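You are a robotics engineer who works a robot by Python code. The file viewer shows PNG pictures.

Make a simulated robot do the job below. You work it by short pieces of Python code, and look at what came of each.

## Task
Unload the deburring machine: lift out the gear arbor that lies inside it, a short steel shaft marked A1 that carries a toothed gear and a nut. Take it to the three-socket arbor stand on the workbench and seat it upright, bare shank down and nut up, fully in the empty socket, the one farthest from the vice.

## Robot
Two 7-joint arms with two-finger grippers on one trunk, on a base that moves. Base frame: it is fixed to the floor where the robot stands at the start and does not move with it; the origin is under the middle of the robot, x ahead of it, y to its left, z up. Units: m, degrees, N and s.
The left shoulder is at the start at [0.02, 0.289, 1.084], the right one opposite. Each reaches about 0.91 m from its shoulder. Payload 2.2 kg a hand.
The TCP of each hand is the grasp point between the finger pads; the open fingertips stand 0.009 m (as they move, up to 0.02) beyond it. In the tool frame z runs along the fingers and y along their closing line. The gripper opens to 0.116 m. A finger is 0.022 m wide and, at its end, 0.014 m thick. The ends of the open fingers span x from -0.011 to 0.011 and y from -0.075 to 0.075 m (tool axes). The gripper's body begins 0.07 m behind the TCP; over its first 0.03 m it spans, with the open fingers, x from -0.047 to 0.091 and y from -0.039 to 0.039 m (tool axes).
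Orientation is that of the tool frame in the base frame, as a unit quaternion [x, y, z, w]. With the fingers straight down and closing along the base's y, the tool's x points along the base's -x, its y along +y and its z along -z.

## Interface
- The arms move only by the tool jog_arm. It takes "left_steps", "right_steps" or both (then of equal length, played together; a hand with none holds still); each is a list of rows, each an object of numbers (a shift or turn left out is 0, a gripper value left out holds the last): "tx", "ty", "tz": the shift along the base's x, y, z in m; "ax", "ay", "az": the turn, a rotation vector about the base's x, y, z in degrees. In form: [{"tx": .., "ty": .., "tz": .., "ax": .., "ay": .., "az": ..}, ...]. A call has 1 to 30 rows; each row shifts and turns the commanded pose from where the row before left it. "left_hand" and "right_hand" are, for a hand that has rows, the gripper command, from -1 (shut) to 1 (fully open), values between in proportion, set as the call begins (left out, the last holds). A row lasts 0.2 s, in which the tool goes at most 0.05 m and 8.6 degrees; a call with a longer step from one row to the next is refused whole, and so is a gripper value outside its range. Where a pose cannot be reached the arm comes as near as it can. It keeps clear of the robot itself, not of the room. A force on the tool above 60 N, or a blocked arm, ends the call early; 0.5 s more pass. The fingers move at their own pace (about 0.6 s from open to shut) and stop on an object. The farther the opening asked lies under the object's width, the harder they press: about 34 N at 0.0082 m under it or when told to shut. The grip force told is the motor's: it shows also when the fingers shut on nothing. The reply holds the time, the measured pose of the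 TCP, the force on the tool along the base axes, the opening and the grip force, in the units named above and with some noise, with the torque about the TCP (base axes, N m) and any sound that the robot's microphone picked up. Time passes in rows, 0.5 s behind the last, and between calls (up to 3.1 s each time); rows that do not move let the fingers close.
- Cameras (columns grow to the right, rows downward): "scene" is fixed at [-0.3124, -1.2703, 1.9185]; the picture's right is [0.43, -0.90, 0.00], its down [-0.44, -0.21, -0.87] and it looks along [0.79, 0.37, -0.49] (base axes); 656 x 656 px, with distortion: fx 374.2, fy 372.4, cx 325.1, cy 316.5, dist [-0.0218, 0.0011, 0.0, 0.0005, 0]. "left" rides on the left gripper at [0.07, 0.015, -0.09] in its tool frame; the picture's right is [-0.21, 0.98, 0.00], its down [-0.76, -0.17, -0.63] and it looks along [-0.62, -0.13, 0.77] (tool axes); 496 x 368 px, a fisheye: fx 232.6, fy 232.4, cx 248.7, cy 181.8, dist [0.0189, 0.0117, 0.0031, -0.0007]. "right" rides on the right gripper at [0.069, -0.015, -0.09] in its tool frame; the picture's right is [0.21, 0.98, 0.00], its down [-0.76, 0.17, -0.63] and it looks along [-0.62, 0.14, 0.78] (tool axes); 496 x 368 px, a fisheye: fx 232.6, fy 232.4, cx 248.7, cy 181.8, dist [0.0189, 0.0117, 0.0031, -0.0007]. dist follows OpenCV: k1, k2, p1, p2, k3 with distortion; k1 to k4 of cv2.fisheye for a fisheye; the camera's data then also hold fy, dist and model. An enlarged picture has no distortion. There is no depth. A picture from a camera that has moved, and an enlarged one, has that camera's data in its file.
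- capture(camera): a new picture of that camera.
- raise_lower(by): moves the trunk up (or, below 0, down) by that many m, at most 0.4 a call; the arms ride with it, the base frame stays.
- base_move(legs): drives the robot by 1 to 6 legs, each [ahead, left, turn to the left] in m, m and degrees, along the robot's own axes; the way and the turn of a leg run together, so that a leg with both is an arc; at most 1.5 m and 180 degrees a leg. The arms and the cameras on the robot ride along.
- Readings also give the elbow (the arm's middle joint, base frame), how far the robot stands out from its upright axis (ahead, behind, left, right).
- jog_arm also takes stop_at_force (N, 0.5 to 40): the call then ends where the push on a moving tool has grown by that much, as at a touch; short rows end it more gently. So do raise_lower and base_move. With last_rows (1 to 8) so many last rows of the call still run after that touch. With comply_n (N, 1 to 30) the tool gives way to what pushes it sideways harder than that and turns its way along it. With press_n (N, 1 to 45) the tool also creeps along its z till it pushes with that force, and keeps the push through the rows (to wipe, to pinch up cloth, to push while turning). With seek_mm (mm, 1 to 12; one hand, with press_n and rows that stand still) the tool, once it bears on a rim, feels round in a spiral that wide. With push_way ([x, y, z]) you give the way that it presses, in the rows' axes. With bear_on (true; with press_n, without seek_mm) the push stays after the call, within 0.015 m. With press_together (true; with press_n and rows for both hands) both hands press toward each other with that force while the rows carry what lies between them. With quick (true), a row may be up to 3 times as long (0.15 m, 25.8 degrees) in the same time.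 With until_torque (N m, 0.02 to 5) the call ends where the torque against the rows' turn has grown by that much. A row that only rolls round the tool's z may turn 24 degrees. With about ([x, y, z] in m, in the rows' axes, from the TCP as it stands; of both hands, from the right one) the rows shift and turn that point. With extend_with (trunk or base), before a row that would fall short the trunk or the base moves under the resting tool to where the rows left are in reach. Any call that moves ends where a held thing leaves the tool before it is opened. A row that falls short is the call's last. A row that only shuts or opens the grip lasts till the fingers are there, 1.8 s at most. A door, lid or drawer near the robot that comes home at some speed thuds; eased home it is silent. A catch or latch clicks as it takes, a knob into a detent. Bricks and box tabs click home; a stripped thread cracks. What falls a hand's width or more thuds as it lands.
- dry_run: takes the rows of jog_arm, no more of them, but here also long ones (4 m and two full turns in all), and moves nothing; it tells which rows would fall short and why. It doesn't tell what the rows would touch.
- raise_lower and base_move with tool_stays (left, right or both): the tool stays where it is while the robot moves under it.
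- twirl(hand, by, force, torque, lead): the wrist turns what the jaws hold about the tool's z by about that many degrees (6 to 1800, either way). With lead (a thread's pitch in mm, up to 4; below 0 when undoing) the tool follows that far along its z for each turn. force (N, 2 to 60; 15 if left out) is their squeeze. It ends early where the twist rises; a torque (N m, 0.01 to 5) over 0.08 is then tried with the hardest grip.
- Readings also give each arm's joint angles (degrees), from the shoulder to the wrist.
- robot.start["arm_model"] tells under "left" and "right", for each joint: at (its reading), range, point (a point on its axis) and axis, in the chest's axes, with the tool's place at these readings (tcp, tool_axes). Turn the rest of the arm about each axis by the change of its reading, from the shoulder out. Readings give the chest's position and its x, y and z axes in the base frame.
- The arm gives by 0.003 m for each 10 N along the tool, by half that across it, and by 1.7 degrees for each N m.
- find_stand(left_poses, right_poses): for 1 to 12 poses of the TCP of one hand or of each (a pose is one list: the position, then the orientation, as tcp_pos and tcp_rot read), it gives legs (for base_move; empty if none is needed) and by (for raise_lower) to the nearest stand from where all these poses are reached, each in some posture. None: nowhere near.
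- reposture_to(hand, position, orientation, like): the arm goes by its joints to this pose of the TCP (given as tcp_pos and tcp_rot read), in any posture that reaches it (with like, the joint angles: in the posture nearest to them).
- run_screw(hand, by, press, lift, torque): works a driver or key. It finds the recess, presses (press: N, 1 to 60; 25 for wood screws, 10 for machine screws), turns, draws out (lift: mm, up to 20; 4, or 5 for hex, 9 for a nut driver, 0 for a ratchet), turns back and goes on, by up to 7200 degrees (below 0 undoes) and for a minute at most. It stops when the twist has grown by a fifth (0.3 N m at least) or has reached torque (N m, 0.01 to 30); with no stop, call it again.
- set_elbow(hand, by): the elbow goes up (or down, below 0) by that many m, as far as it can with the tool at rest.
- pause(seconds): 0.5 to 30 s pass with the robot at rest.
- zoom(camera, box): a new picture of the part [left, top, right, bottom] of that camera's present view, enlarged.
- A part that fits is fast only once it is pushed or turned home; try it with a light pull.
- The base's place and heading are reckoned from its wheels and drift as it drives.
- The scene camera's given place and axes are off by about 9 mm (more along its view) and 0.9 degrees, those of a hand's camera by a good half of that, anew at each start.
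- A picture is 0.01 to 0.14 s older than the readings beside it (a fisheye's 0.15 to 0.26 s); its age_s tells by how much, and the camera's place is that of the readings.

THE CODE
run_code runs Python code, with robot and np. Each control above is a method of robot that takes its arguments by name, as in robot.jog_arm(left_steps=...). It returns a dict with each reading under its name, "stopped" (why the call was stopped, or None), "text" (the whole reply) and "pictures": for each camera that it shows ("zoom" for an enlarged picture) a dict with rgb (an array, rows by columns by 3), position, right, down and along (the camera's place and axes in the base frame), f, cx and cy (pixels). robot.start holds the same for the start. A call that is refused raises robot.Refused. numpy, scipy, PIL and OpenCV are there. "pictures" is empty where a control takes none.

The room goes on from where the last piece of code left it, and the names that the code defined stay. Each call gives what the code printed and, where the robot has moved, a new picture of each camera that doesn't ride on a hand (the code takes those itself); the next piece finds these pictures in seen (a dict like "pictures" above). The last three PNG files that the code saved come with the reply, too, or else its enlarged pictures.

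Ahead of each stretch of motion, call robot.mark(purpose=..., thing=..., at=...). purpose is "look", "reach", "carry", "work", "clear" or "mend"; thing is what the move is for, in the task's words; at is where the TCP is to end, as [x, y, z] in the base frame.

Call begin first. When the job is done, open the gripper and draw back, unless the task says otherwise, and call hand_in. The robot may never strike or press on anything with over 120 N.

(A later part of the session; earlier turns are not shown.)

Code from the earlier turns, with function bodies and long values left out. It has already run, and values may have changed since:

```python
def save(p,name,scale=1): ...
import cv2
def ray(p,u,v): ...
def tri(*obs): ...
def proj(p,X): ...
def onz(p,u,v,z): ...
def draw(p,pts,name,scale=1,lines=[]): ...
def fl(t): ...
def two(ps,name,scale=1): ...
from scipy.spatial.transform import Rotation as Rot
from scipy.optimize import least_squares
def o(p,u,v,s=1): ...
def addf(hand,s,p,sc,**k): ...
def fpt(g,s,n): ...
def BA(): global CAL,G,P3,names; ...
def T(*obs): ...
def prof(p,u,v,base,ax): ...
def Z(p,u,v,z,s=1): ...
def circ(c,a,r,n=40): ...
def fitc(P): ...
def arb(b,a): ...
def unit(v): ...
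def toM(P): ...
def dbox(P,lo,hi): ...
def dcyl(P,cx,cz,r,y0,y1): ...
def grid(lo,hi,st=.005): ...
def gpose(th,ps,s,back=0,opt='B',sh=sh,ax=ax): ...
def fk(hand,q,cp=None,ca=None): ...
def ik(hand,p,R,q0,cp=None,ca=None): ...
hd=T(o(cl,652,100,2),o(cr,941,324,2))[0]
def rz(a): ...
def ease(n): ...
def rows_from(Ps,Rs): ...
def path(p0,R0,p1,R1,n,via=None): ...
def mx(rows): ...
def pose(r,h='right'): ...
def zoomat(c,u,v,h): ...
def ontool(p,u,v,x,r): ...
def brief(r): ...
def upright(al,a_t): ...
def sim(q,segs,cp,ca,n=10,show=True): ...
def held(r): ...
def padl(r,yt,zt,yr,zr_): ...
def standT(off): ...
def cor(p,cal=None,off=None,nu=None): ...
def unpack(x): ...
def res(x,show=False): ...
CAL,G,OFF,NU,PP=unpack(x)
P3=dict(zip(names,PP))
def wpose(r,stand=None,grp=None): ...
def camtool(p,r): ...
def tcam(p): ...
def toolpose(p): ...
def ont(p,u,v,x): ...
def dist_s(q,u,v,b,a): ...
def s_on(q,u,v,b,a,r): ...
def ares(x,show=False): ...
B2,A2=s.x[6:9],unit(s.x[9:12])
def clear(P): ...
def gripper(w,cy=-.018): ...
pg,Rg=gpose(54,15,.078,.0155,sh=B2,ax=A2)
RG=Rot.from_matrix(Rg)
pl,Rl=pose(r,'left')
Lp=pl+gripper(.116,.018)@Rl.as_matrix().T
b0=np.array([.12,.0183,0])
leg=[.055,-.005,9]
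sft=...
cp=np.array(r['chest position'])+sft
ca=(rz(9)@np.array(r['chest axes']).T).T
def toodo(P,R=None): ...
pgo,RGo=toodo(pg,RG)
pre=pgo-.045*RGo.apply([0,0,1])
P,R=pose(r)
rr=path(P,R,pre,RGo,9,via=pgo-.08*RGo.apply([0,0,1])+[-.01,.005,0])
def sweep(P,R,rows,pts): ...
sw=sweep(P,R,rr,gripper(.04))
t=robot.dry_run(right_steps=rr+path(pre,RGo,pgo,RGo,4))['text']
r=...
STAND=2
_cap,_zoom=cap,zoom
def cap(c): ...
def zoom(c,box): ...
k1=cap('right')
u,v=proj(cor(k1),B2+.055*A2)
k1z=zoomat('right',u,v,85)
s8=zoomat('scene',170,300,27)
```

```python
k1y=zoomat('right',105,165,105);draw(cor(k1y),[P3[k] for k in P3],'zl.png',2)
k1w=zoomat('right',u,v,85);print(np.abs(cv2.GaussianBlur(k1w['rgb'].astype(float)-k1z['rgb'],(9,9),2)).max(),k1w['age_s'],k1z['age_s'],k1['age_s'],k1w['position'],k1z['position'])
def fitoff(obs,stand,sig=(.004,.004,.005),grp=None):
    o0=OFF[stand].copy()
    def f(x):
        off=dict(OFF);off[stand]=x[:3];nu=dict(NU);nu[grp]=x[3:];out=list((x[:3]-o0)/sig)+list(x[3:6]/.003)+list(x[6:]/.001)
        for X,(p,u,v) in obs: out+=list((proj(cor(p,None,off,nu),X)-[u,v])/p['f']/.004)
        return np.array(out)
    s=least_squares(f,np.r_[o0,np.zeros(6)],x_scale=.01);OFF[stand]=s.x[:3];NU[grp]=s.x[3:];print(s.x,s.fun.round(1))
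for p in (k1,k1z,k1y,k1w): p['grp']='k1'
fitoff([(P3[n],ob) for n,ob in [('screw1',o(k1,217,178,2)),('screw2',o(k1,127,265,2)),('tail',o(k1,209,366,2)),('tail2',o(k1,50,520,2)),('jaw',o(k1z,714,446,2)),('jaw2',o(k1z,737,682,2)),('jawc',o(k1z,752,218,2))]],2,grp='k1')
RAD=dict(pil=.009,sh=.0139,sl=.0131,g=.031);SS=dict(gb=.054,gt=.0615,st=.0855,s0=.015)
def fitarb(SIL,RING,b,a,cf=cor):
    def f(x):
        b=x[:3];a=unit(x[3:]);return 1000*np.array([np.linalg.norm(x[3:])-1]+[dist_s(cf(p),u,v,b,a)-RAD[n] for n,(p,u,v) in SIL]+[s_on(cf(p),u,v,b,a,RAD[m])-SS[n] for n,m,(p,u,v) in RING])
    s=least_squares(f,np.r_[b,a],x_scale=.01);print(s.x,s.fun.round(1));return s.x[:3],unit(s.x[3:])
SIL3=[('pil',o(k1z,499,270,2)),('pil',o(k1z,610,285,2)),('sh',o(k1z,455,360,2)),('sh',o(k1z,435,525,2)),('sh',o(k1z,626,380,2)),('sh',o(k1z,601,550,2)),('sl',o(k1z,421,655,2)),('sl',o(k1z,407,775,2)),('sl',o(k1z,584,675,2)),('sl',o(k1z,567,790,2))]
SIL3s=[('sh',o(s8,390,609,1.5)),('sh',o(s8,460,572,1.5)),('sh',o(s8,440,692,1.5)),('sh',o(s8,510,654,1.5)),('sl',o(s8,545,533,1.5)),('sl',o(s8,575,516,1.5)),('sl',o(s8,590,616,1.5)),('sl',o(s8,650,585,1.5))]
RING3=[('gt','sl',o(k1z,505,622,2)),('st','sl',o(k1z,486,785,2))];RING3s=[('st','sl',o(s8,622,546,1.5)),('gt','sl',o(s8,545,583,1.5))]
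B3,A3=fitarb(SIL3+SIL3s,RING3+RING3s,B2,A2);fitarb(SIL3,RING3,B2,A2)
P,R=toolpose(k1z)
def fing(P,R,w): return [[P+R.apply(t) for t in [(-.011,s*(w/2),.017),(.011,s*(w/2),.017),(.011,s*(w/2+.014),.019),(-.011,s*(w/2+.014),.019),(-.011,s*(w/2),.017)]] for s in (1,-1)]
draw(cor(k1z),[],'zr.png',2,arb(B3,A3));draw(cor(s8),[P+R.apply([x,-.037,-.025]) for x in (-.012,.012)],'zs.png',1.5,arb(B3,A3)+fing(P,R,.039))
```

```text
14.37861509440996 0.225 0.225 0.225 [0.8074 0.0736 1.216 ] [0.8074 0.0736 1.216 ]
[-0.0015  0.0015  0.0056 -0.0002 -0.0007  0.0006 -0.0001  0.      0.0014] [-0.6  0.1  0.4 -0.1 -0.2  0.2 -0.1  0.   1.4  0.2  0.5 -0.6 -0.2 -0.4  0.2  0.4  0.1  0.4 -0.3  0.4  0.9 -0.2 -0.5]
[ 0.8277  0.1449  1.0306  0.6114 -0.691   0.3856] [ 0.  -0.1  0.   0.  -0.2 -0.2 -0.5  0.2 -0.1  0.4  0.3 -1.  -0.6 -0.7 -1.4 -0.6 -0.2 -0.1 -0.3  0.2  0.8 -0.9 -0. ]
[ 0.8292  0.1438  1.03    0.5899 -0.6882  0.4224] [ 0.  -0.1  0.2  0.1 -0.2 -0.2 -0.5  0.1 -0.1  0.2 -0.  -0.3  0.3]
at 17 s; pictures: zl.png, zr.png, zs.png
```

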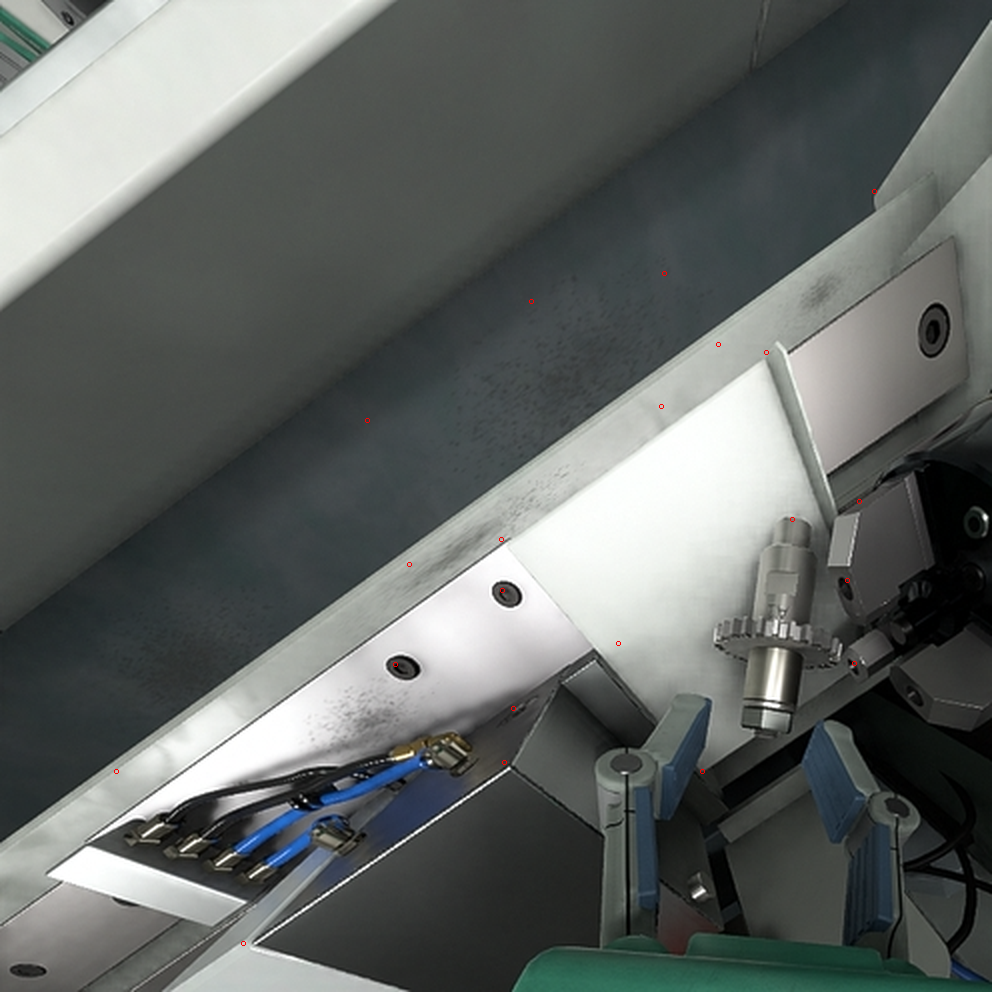

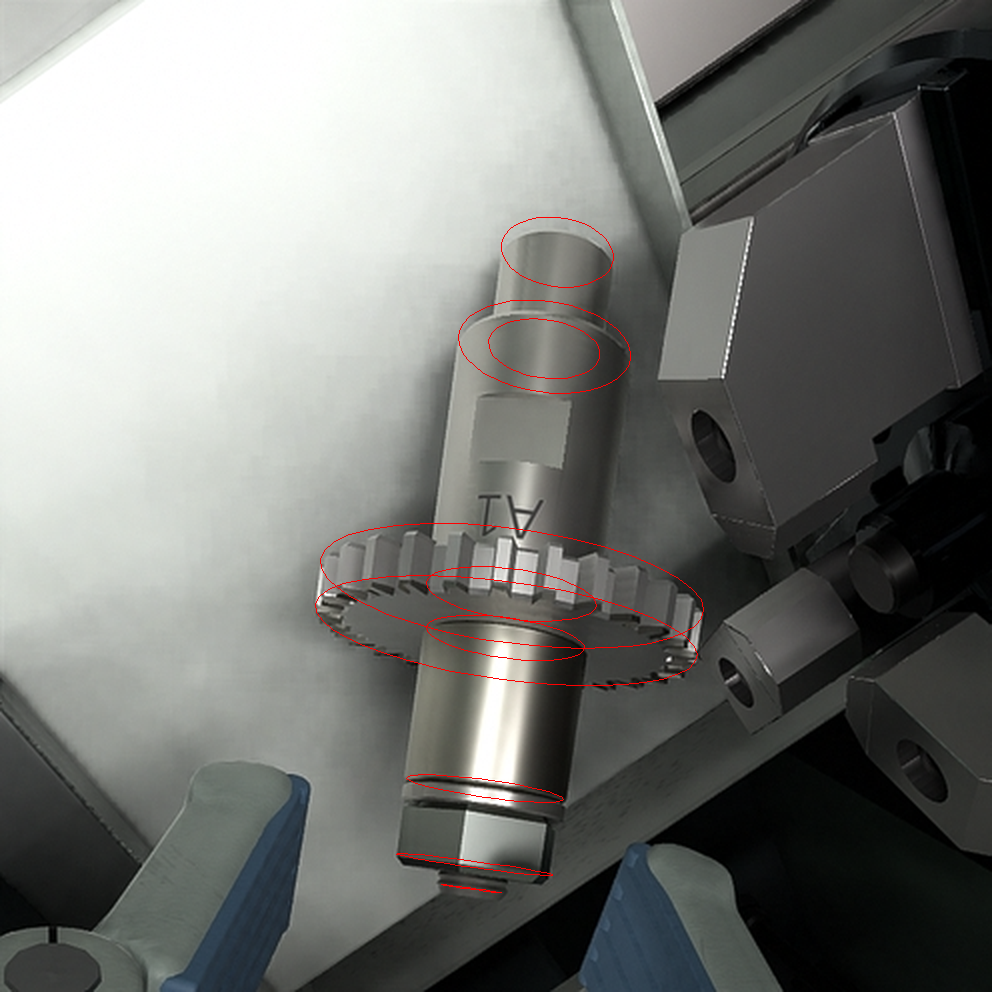

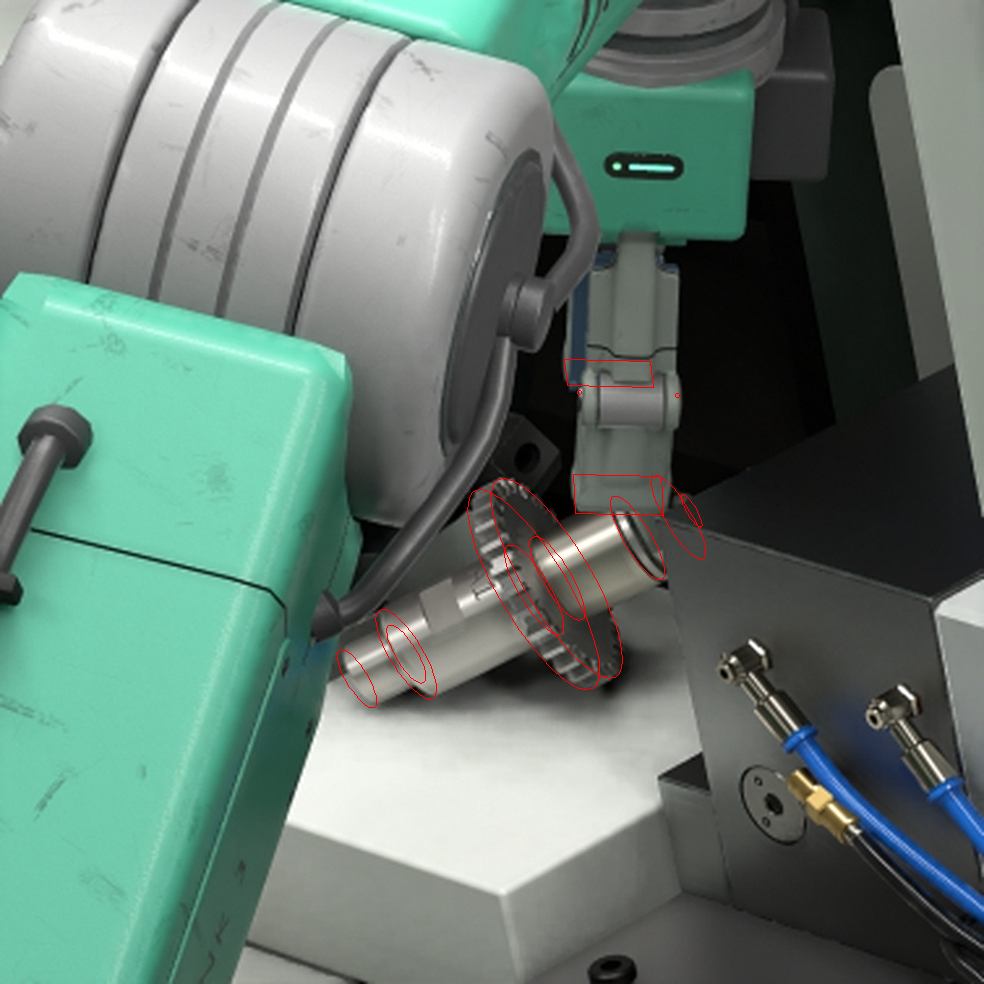

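```python
Pw,Rw=toolpose(k1z)
pg,Rg=gpose(55,16,.079,.0155,sh=B3,ax=A3);RG=Rot.from_matrix(Rg);pg=pg-.0003*Rg[:,1]
print(np.degrees((RG*Rw.inv()).as_rotvec()),pg-Pw)
rr=path(Pw,Rw,pg,RG,7);print(sweep(Pw,Rw,rr,gripper(.035)))
r=robot.jog_arm(right_steps=rr,right_hand=-.37,stop_at_force=5);brief(r);r9=r
k2=cap('right');k2['grp']='k1';draw(cor(k2),[],'r.png',2)
k2z=zoomat('right',250,135,85);k2z['grp']='k1';draw(cor(k2z),[],'zr.png',2,arb(B3,A3))
P,R=toolpose(k2z);print(pg-P)
s9=zoomat('scene',172,303,27);draw(cor(s9),[],'zs.png',1.5,fing(P,R,r['right_grip_width']))
```

```text
[ 0.0917 -0.9908  3.1165] [ 0.0075  0.0173 -0.0448]
[('pt', 0.015), ('pt', 0.014), ('pt', 0.013), ('jaws', 0.011), ('jaws', 0.007), ('jaws', 0.005), ('jaws', 0.004)]
{'stopped': None, 't': 19.3, 'right_tcp_pos': [0.8758, 0.0846, 1.0752], 'right_tcp_rot': [0.348, 0.924, 0.154, -0.045], 'right_ft_force': [-0.2, 0.0, -0.6], 'right_torque': [0.01, -0.04, -0.03], 'right_grip_width': 0.0348, 'right_gripper_force': 0.0, 'right_joint angles': [134.2, 9.3, 17.8, 59.0, -3.7, -67.4, 70.4], 'robot x, y, heading': [0.1771, 0.0262, 23.4], 'chest position': [0.178, 0.0293, 1.0837]}
["right joints allow a turn about the tool's z of: [120.0, -260.0]"]
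[ 0.0003 -0.0025 -0.0013]
at 19 s; pictures: scene, r.png, zr.png, zs.png
```

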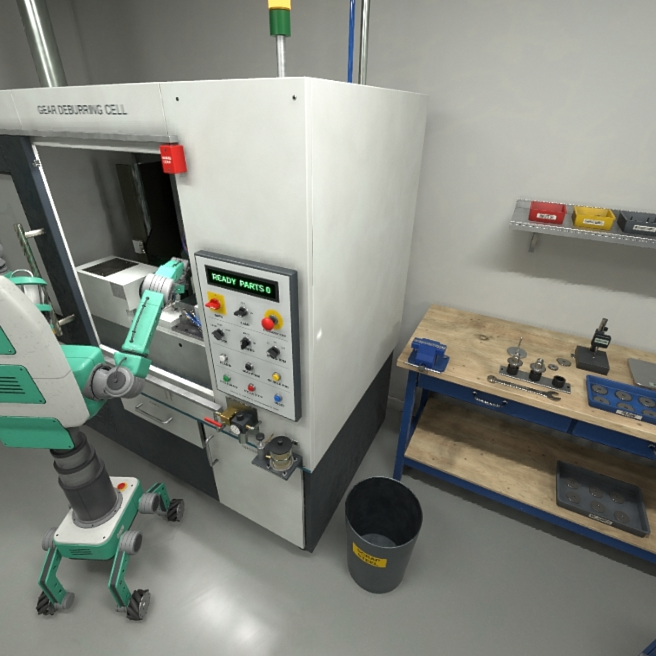

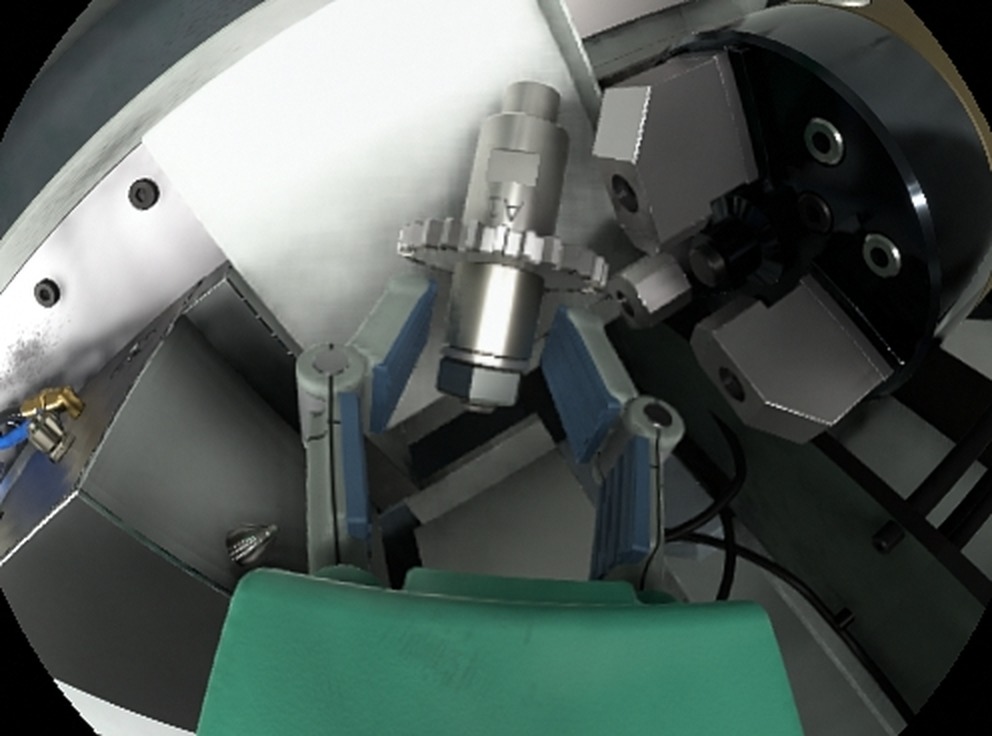

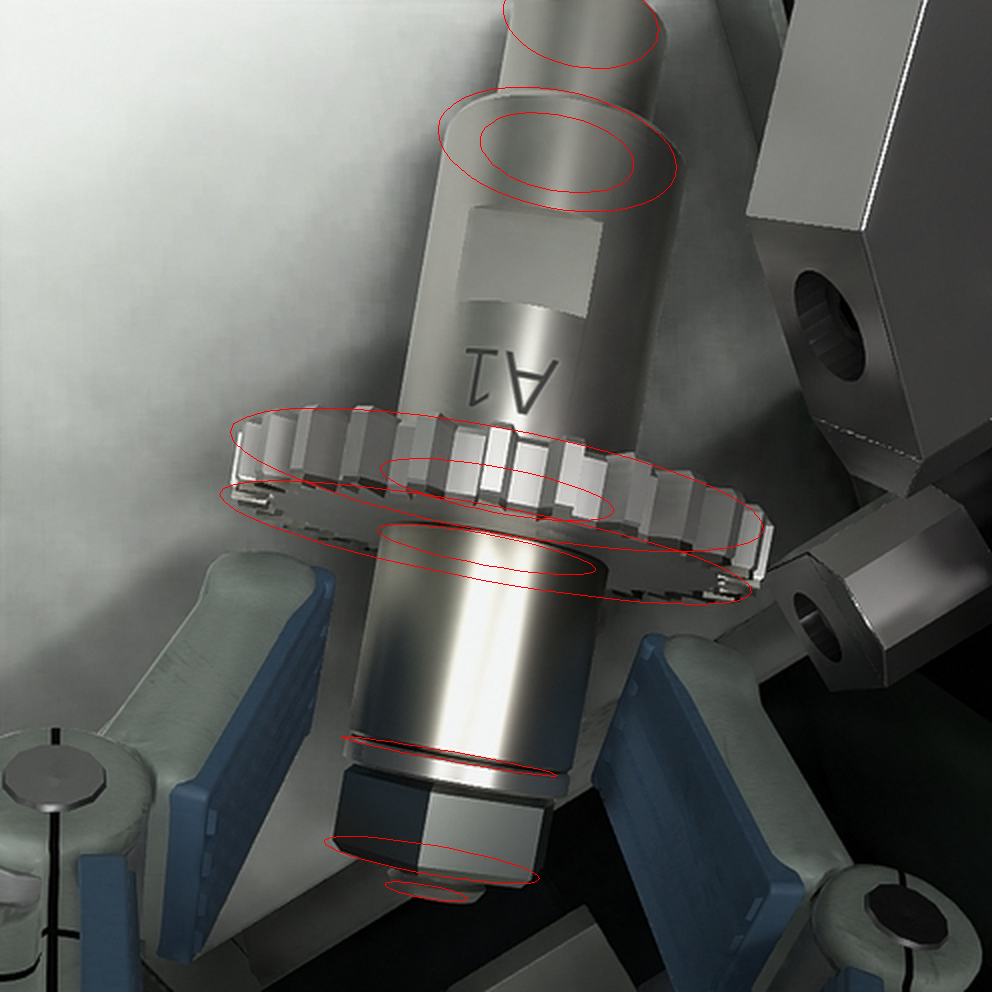

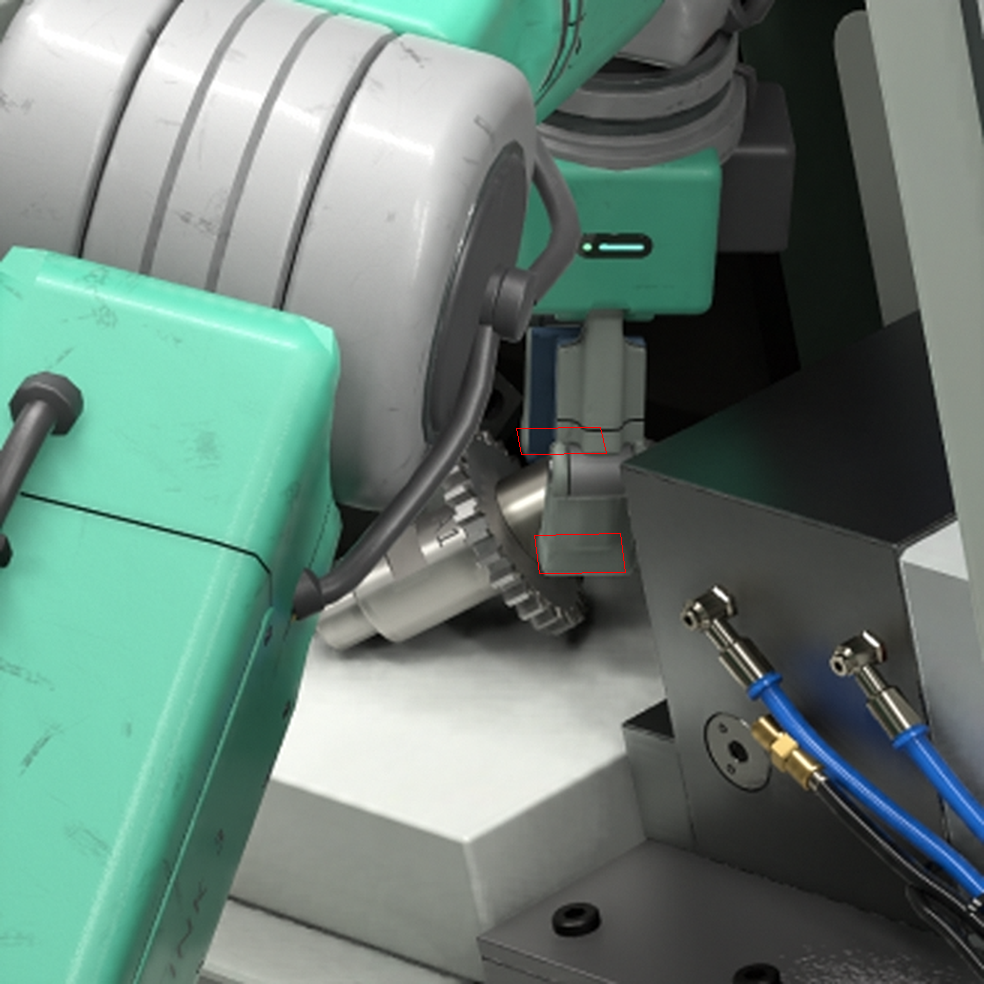

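```python
SIL4=[('pil',o(k2z,507,30,2)),('pil',o(k2z,500,80,2)),('pil',o(k2z,666,45,2)),('pil',o(k2z,655,110,2)),('sh',o(k2z,443,150,2)),('sh',o(k2z,400,400,2)),('sh',o(k2z,682,190,2)),('sh',o(k2z,637,445,2)),('sl',o(k2z,379,545,2)),('sl',o(k2z,351,720,2)),('sl',o(k2z,605,580,2)),('sl',o(k2z,572,755,2))]
RING4=[('gt','sl',o(k2z,495,528,2)),('st','sl',o(k2z,460,755,2))]
def cross(b,a,z=.0155): 
    s=(z-b[2])/a[2];return 'at z',z,(b+s*a).round(4),'s',round(s,4),'theta',round(np.degrees(np.arccos(-a[2])),1)
bt,at=R.inv().apply(B3-P),R.inv().apply(A3);print(cross(bt,at))
bt2,at2=fitarb(SIL4,RING4,bt,at,tcam);print(cross(bt2,at2))
for p in (k2,k2z):p['grp']='k2'
fitoff([(P3[n],ob) for n,ob in [('screw1',o(k2,143,193,2)),('screw2',o(k2,47,292,2)),('tail',o(k2,77,491,2)),('corner',o(k2,142,141,2)),('jaw',o(k2z,830,325,2)),('jaw2',o(k2z,817,627,2)),('jawc',o(k2,651,86,2))]],2,sig=(.001,.001,.001),grp='k2')
P,R=toolpose(k2z);print(cross(R.inv().apply(B3-P),R.inv().apply(A3)))
B4,A4=fitarb(SIL3+SIL3s+SIL4,RING3+RING3s+RING4,B3,A3);print(cross(R.inv().apply(B4-P),R.inv().apply(A4)))
print(ont(*o(k2z,335,570,2),.011),ont(*o(k2z,645,635,2),.011),ont(*o(k2z,592,780,2),-.011))
```

```text
('at z', 0.0155, array([-0.0027, -0.0016,  0.0155]), 's', np.float64(0.0798), 'theta', np.float64(55.1))
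[ 0.0639 -0.0008  0.0608 -0.8098 -0.0015 -0.5867] [ 0.   0.1 -0.1  0.   0.1 -0.  -0.1 -0.1  0.1  0.2 -0.1  0.  -0.1 -0.   0. ]
('at z', 0.0155, array([ 0.0014, -0.0009,  0.0155]), 's', np.float64(0.0772), 'theta', np.float64(54.1))
[-0.0012  0.0009  0.0055 -0.0018  0.0002 -0.0008  0.0003 -0.0006  0.001 ] [ 0.3 -0.6 -0.1 -0.6  0.1 -0.3  0.3 -0.6  1.  -0.   0.6 -1.2  0.2  0.5 -0.1 -0.3 -1.1  0.4 -0.2  0.8  1.  -0.9  0.2]
('at z', 0.0155, array([-0.0013, -0.0008,  0.0155]), 's', np.float64(0.0799), 'theta', np.float64(55.2))
[ 0.8279  0.1446  1.0308  0.6095 -0.6925  0.386 ] [-0.   0.1 -0.2  0.3 -0.  -0.5 -0.7  0.3  0.   0.2  0.1 -1.1 -0.6 -0.7 -1.4 -0.7 -0.2 -0.  -0.3 -0.  -0.2  0.2  0.3 -0.2 -0.2  0.1  0.3  0.1 -0.2
  0.3  0.3  0.6  1.1 -1.2 -0.3 -0.2  0.1]
('at z', 0.0155, array([-0.001 , -0.0009,  0.0155]), 's', np.float64(0.0794), 'theta', np.float64(55.1))
[ 0.011  -0.0186  0.018 ] [0.011  0.0174 0.0171] [-0.011   0.0175  0.0172]
at 19 s; pictures: none, as the robot has not moved
```

```python
r=robot.jog_arm(right_steps=[{}],right_hand=-1);r10=r;brief(r)
k3z=zoomat('right',250,135,85);draw(tcam(k3z),[],'zr.png',2,arb(bt2,at2))
```

```text
{'stopped': None, 't': 20.0, 'right_tcp_pos': [0.8774, 0.0849, 1.0752], 'right_tcp_rot': [0.348, 0.924, 0.154, -0.045], 'right_ft_force': [0.2, 0.2, -0.7], 'right_torque': [0.03, -0.01, 0.0], 'right_grip_width': 0.0255, 'right_gripper_force': 33.7, 'right_joint angles': [134.1, 9.3, 17.8, 58.9, -3.7, -67.4, 70.4], 'robot x, y, heading': [0.1771, 0.0262, 23.4], 'chest position': [0.1781, 0.0293, 1.0837]}
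["right joints allow a turn about the tool's z of: [120.0, -260.0]"]
at 20 s; pictures: scene, zr.png
```

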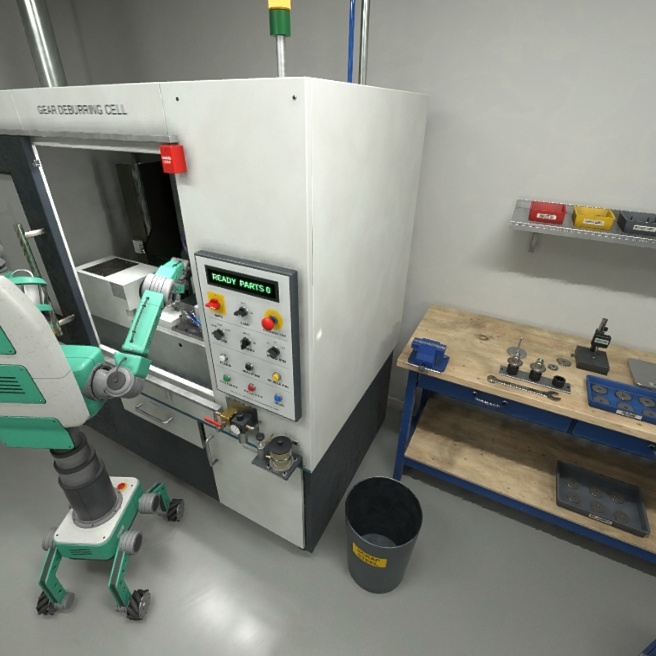

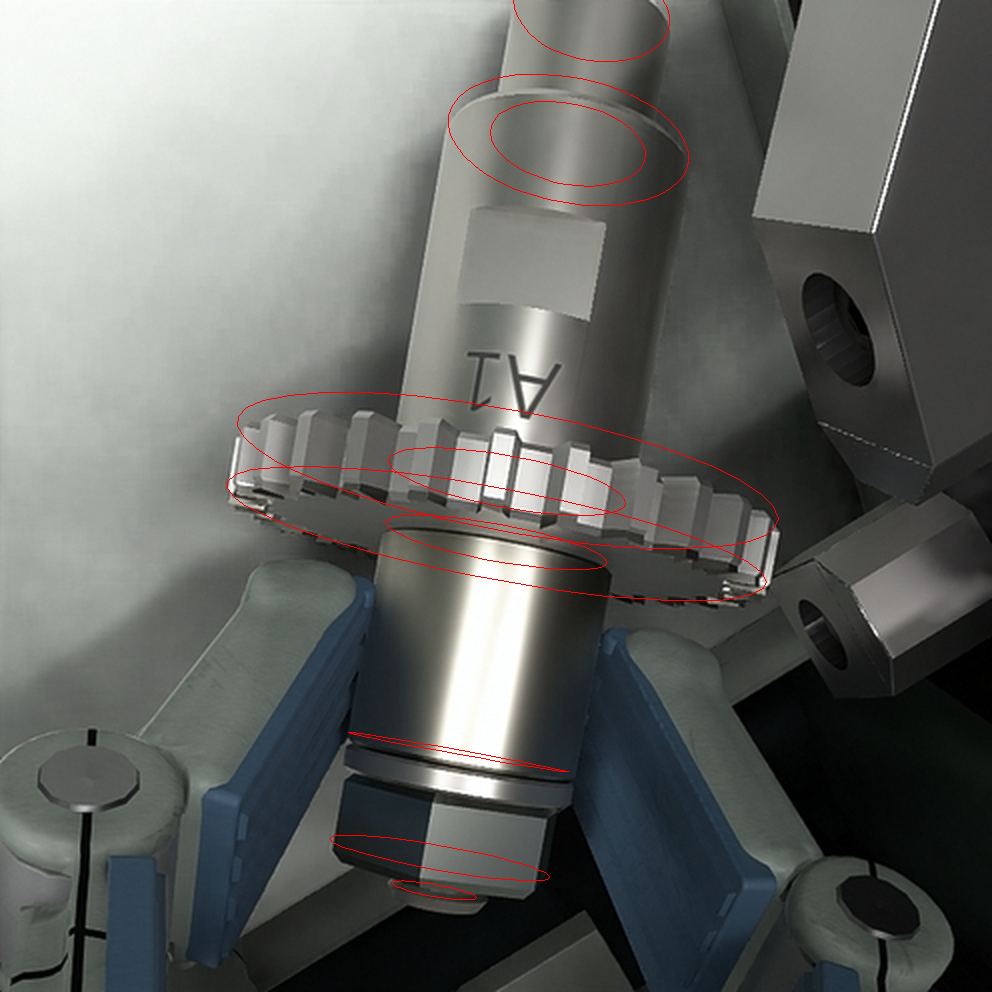

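```python
PIN=np.array([0,-.0005,.0155])
Pw,Rw=toolpose(k2z);pin0=Pw+Rw.apply(PIN);print(pin0)
R1=Rot.from_rotvec(np.radians([-3,0,0]))*Rot.from_euler('z',-14,degrees=True)*Rw
pin1=np.array([.856,.081,1.083]);p1=pin1-R1.apply(PIN)
rr=path(Pw,Rw,p1,R1,8,via=Pw+[-.005,-.004,.013]);sw=sweep(Pw,Rw,rr,gripper(.026));print(sw)
if min(c for k,c in sw)>.005:
    robot.mark(purpose='carry',thing='gear arbor A1',at=[float(v) for v in toodo(p1)])
    r=robot.jog_arm(right_steps=rr);r11=r;brief(r)
    k4=cap('right');save(k4,'r.png',2)
    k4z=zoomat('right',250,135,85);draw(tcam(k4z),[],'zr.png',2)
    s10=zoomat('scene',170,301,27);save(s10,'zs.png',1.5)
```

```text
[0.8757 0.0906 1.0617]
[('jaws', 0.007), ('jaws', 0.008), ('jaws', 0.01), ('jaws', 0.013), ('jaws', 0.015), ('jaws', 0.017), ('jaws', 0.019), ('jaws', 0.019)]
{'stopped': None, 't': 22.0, 'right_tcp_pos': [0.8554, 0.0761, 1.0963], 'right_tcp_rot': [0.457, 0.879, 0.134, -0.015], 'right_ft_force': [-0.3, 0.3, -4.0], 'right_torque': [-0.07, -0.03, 0.0], 'right_grip_width': 0.0255, 'right_gripper_force': 33.9, 'right_joint angles': [141.6, 6.2, 13.6, 67.1, -3.8, -63.7, 85.4], 'robot x, y, heading': [0.1771, 0.0262, 23.4], 'chest position': [0.1783, 0.03, 1.0824]}
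["right joints allow a turn about the tool's z of: [110.0, -280.0]"]
at 22 s; pictures: scene, r.png, zr.png, zs.png
```

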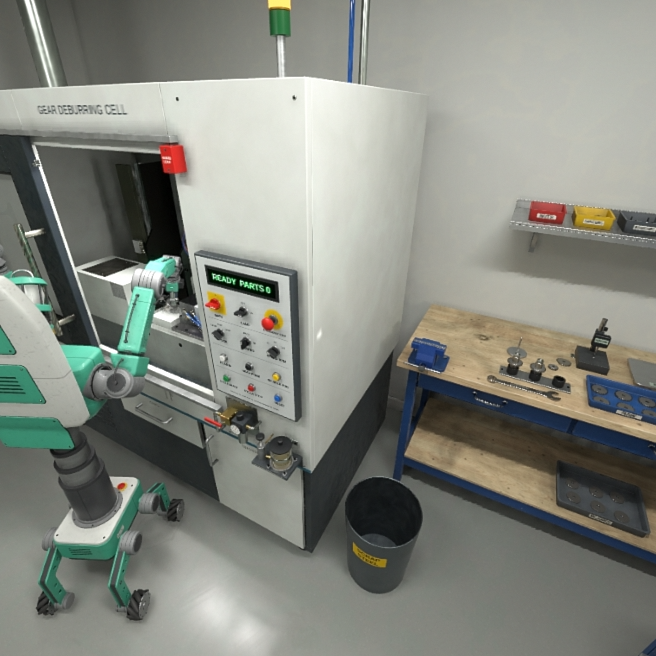

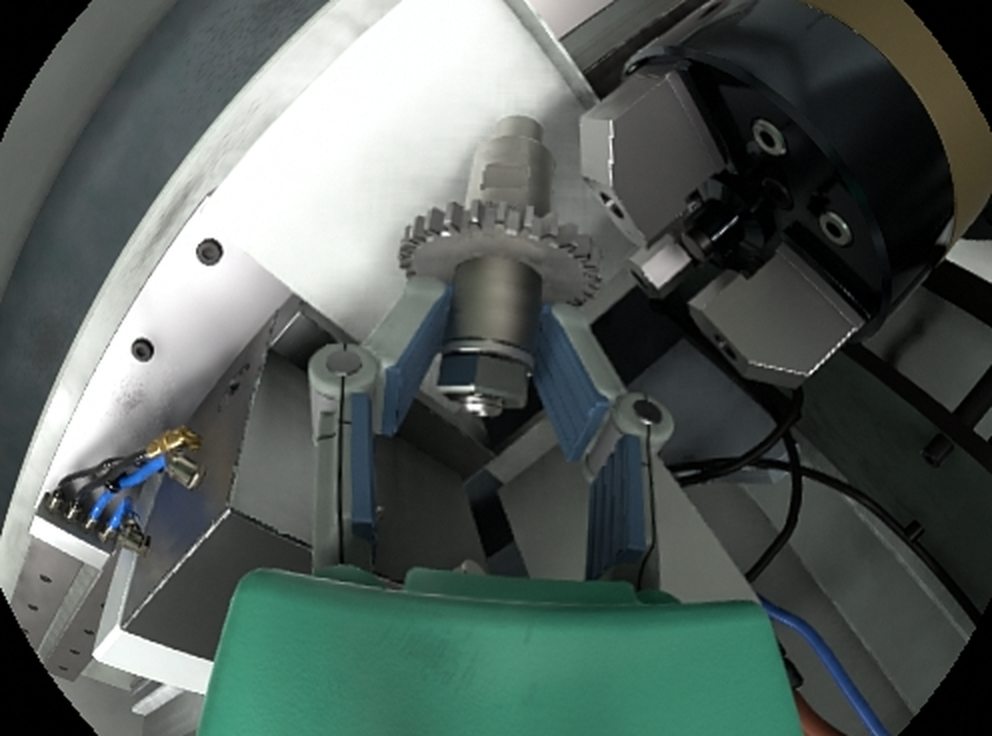

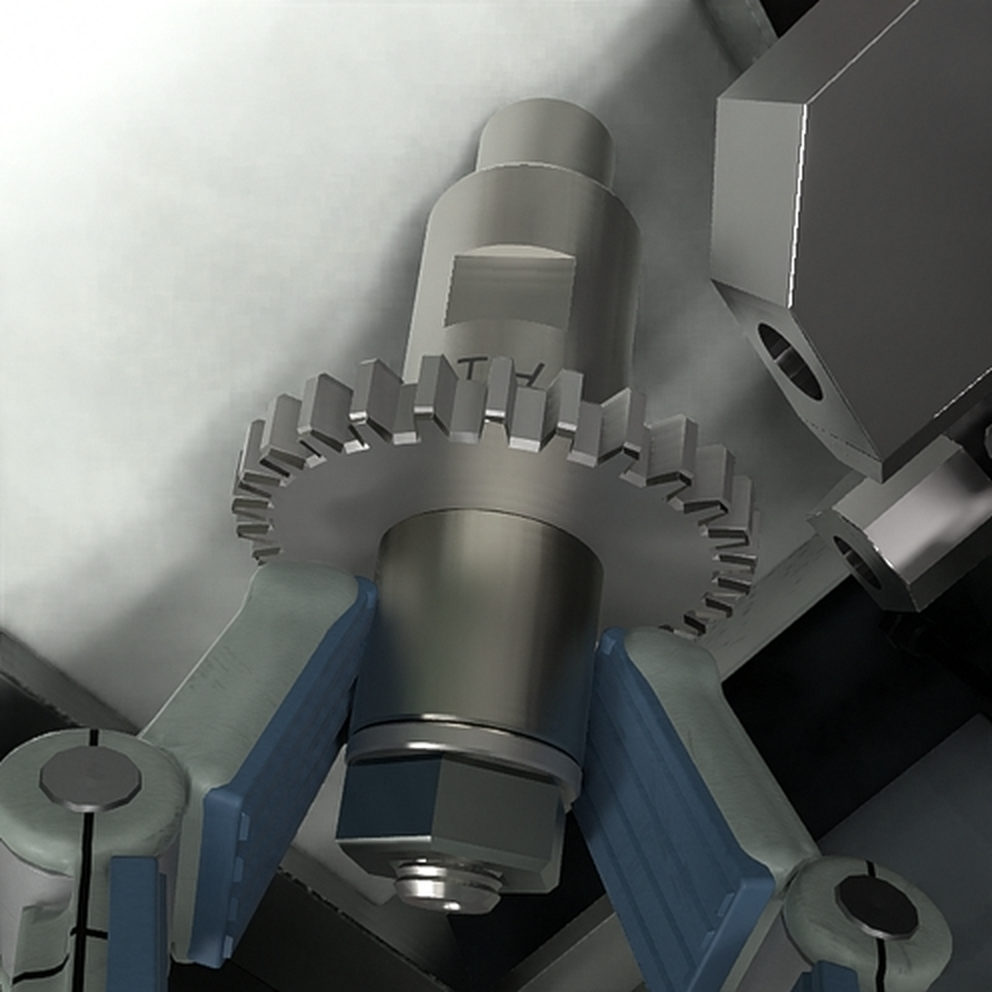

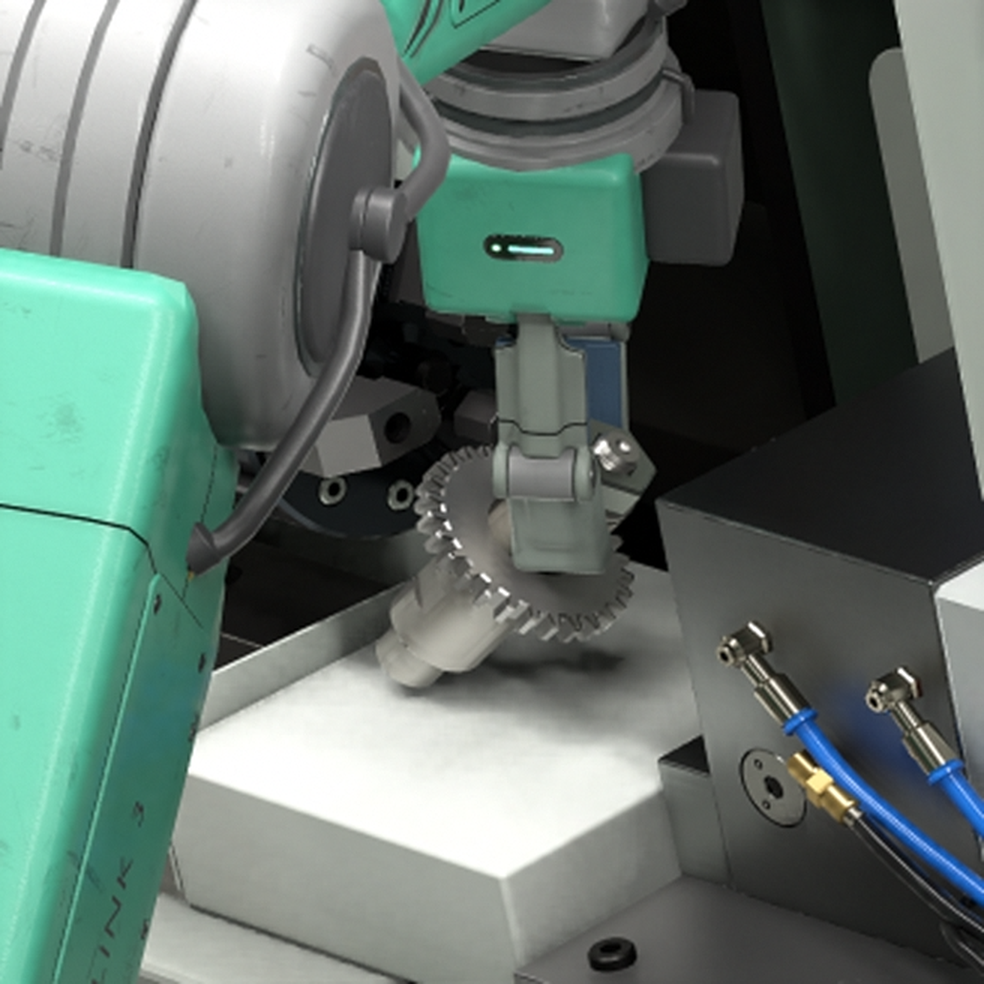

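```python
SIL5=[('pil',o(k4z,478,155,2)),('pil',o(k4z,614,175,2)),('sh',o(k4z,426,235,2)),('sh',o(k4z,406,365,2)),('sh',o(k4z,640,255,2)),('sh',o(k4z,632,380,2)),('sl',o(k4z,378,560,2)),('sl',o(k4z,352,720,2)),('sl',o(k4z,602,595,2)),('sl',o(k4z,584,745,2))]
RING5=[('gt','sl',o(k4z,497,510,2)),('st','sl',o(k4z,467,719,2))]
b5,a5=fitarb(SIL5,RING5,[.045,0,.08],[-.57,0,-.82],tcam);print(cross(b5,a5))
def hang(az,th):
    th=np.radians(th);x=np.array([np.cos(th),0,np.sin(th)]);z=np.array([np.sin(th),0,-np.cos(th)])
    return Rot.from_matrix(rz(az)@np.c_[x,np.cross(z,x),z])
Pw,Rw=wpose(r,grp='k2');R2=hang(112,19);pin2=np.array([.834,.083,1.112]);p2=pin2-R2.apply(PIN)
rr=path(Pw,Rw,p2,R2,10);sw=sweep(Pw,Rw,rr,gripper(.026));print(sw,mx(rr))
c=cross(b5,a5)
if min(c_ for k,c_ in sw)>.008 and abs(c[2][0])<.006 and c[4]<.084:
    robot.mark(purpose='carry',thing='gear arbor A1',at=[float(v) for v in toodo(p2)])
    r=robot.jog_arm(right_steps=rr);r12=r;brief(r)
    k5z=zoomat('right',250,135,85);draw(tcam(k5z),[],'zr.png',2)
    s11=zoomat('scene',168,301,27);save(s11,'zs.png',1.5)
```

```text
[ 0.0465 -0.0005  0.0754 -0.5681 -0.0046 -0.8229] [ 0.   0.   0.1  0.1 -0.2 -0.3  0.3  0.1 -0.   0.1 -0.2  0.  -0. ]
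('at z', 0.0155, array([ 0.0052, -0.0008,  0.0155]), 's', np.float64(0.0728), 'theta', np.float64(34.6))
[('jaws', 0.02), ('jaws', 0.021), ('jaws', 0.021), ('jaws', 0.021), ('jaws', 0.021), ('jaws', 0.021), ('jaws', 0.021), ('jaws', 0.022), ('jaws', 0.022), ('jaws', 0.022)] (np.float64(0.004483949279982247), np.float64(2.5728748685312572))
{'stopped': None, 't': 24.5, 'right_tcp_pos': [0.8397, 0.0795, 1.1268], 'right_tcp_rot': [0.554, 0.816, 0.091, -0.137], 'right_ft_force': [0.4, 0.8, -5.1], 'right_torque': [-0.06, -0.02, 0.0], 'right_grip_width': 0.0255, 'right_gripper_force': 33.9, 'right_joint angles': [137.7, 6.8, 14.1, 55.3, 4.4, -81.4, 97.1], 'robot x, y, heading': [0.1771, 0.0262, 23.4], 'chest position': [0.1785, 0.0299, 1.0824]}
["right joints allow a turn about the tool's z of: [90.0, -290.0]"]
at 24 s; pictures: scene, zr.png, zs.png
```

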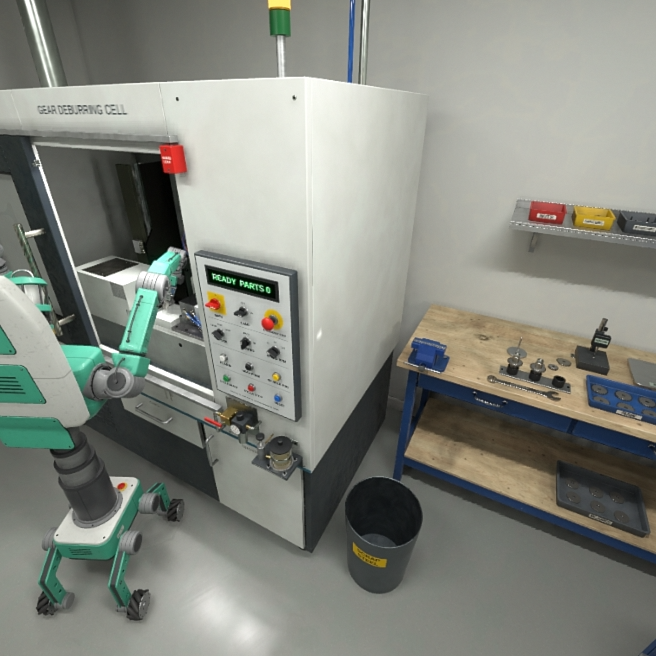

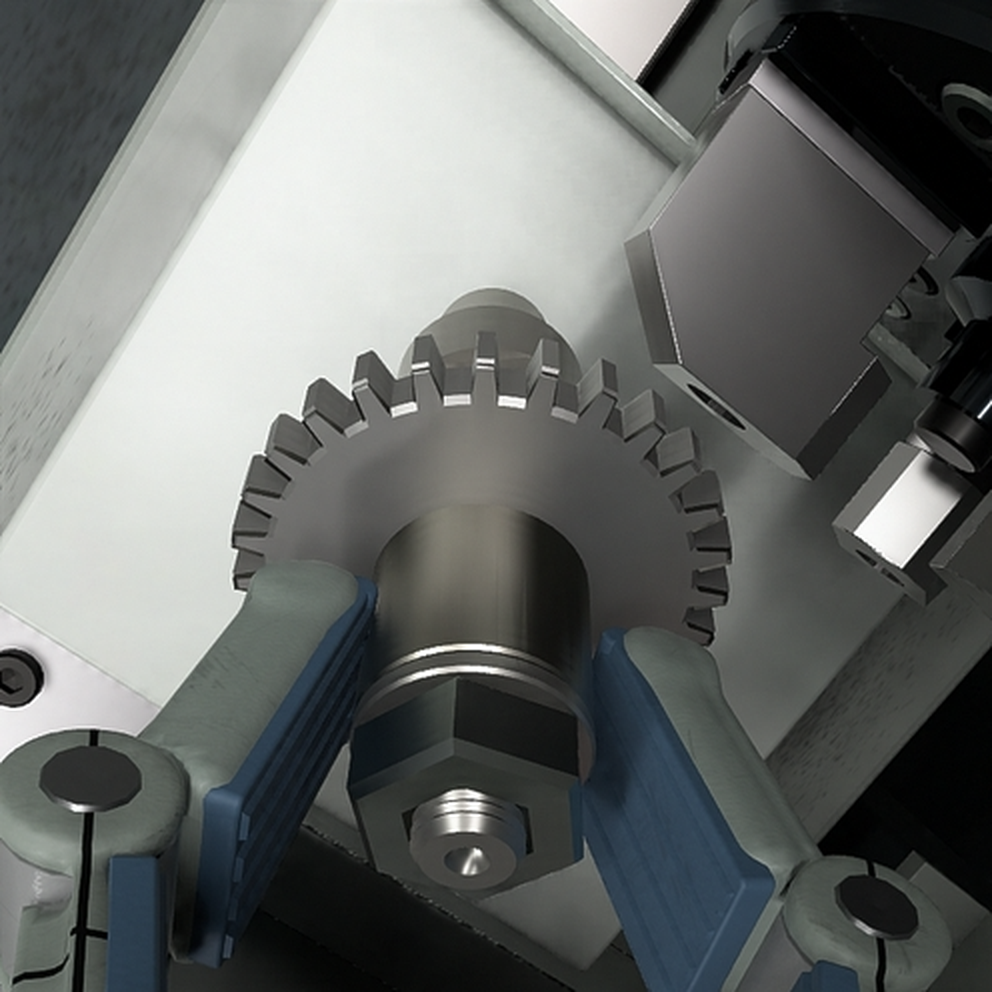

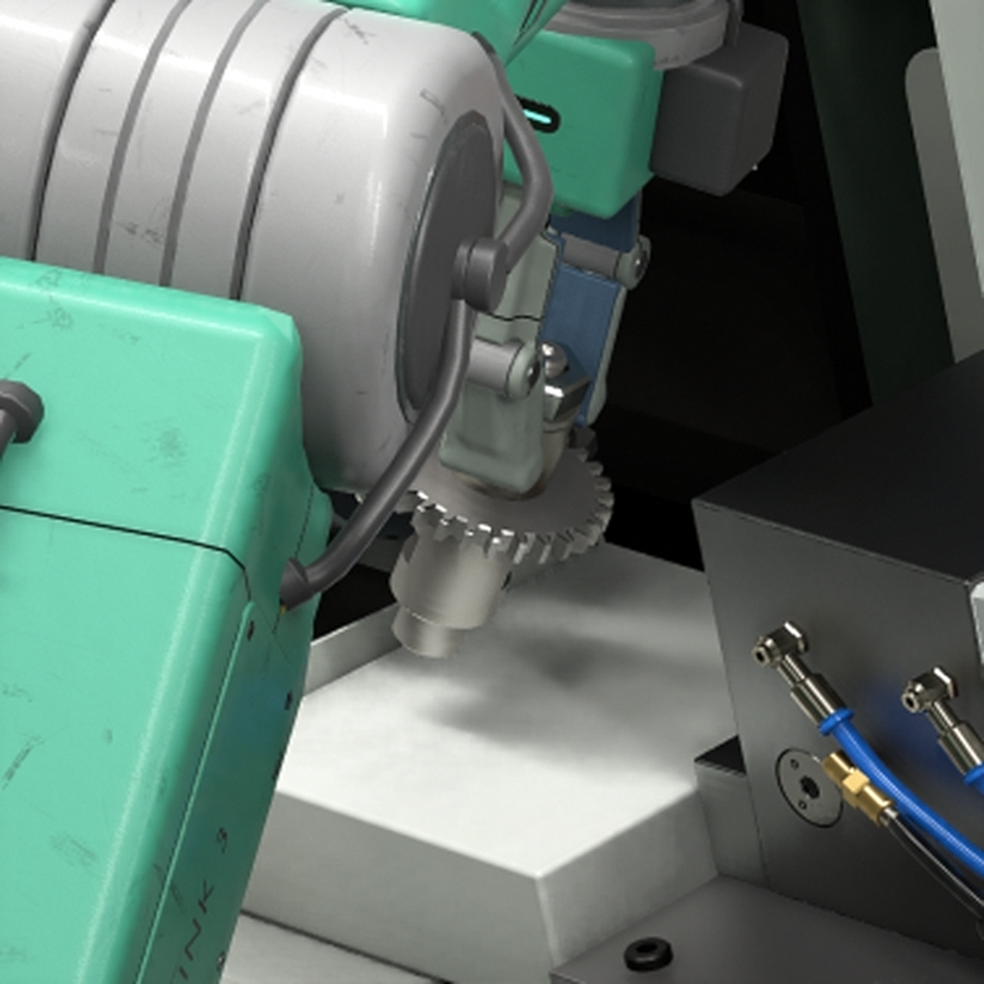

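```python
r=robot.pause(seconds=2);r13=r;brief(r)
k6z=zoomat('right',250,135,85);k6z['grp']='k2';draw(tcam(k6z),[],'zr.png',2)
s12=zoomat('scene',168,301,27);save(s12,'zs.png',1.5)
```

```text
{'stopped': None, 't': 26.5, 'right_tcp_pos': [0.8398, 0.0796, 1.1267], 'right_tcp_rot': [0.554, 0.816, 0.091, -0.136], 'right_ft_force': [0.2, 0.6, -4.0], 'right_torque': [-0.09, 0.0, -0.02], 'right_grip_width': 0.0255, 'right_gripper_force': 34.0, 'right_joint angles': [137.7, 6.8, 14.1, 55.3, 4.3, -81.3, 97.1], 'robot x, y, heading': [0.1771, 0.0262, 23.4], 'chest position': [0.1786, 0.0299, 1.0824]}
[]
at 26 s; pictures: scene, zr.png, zs.png
```

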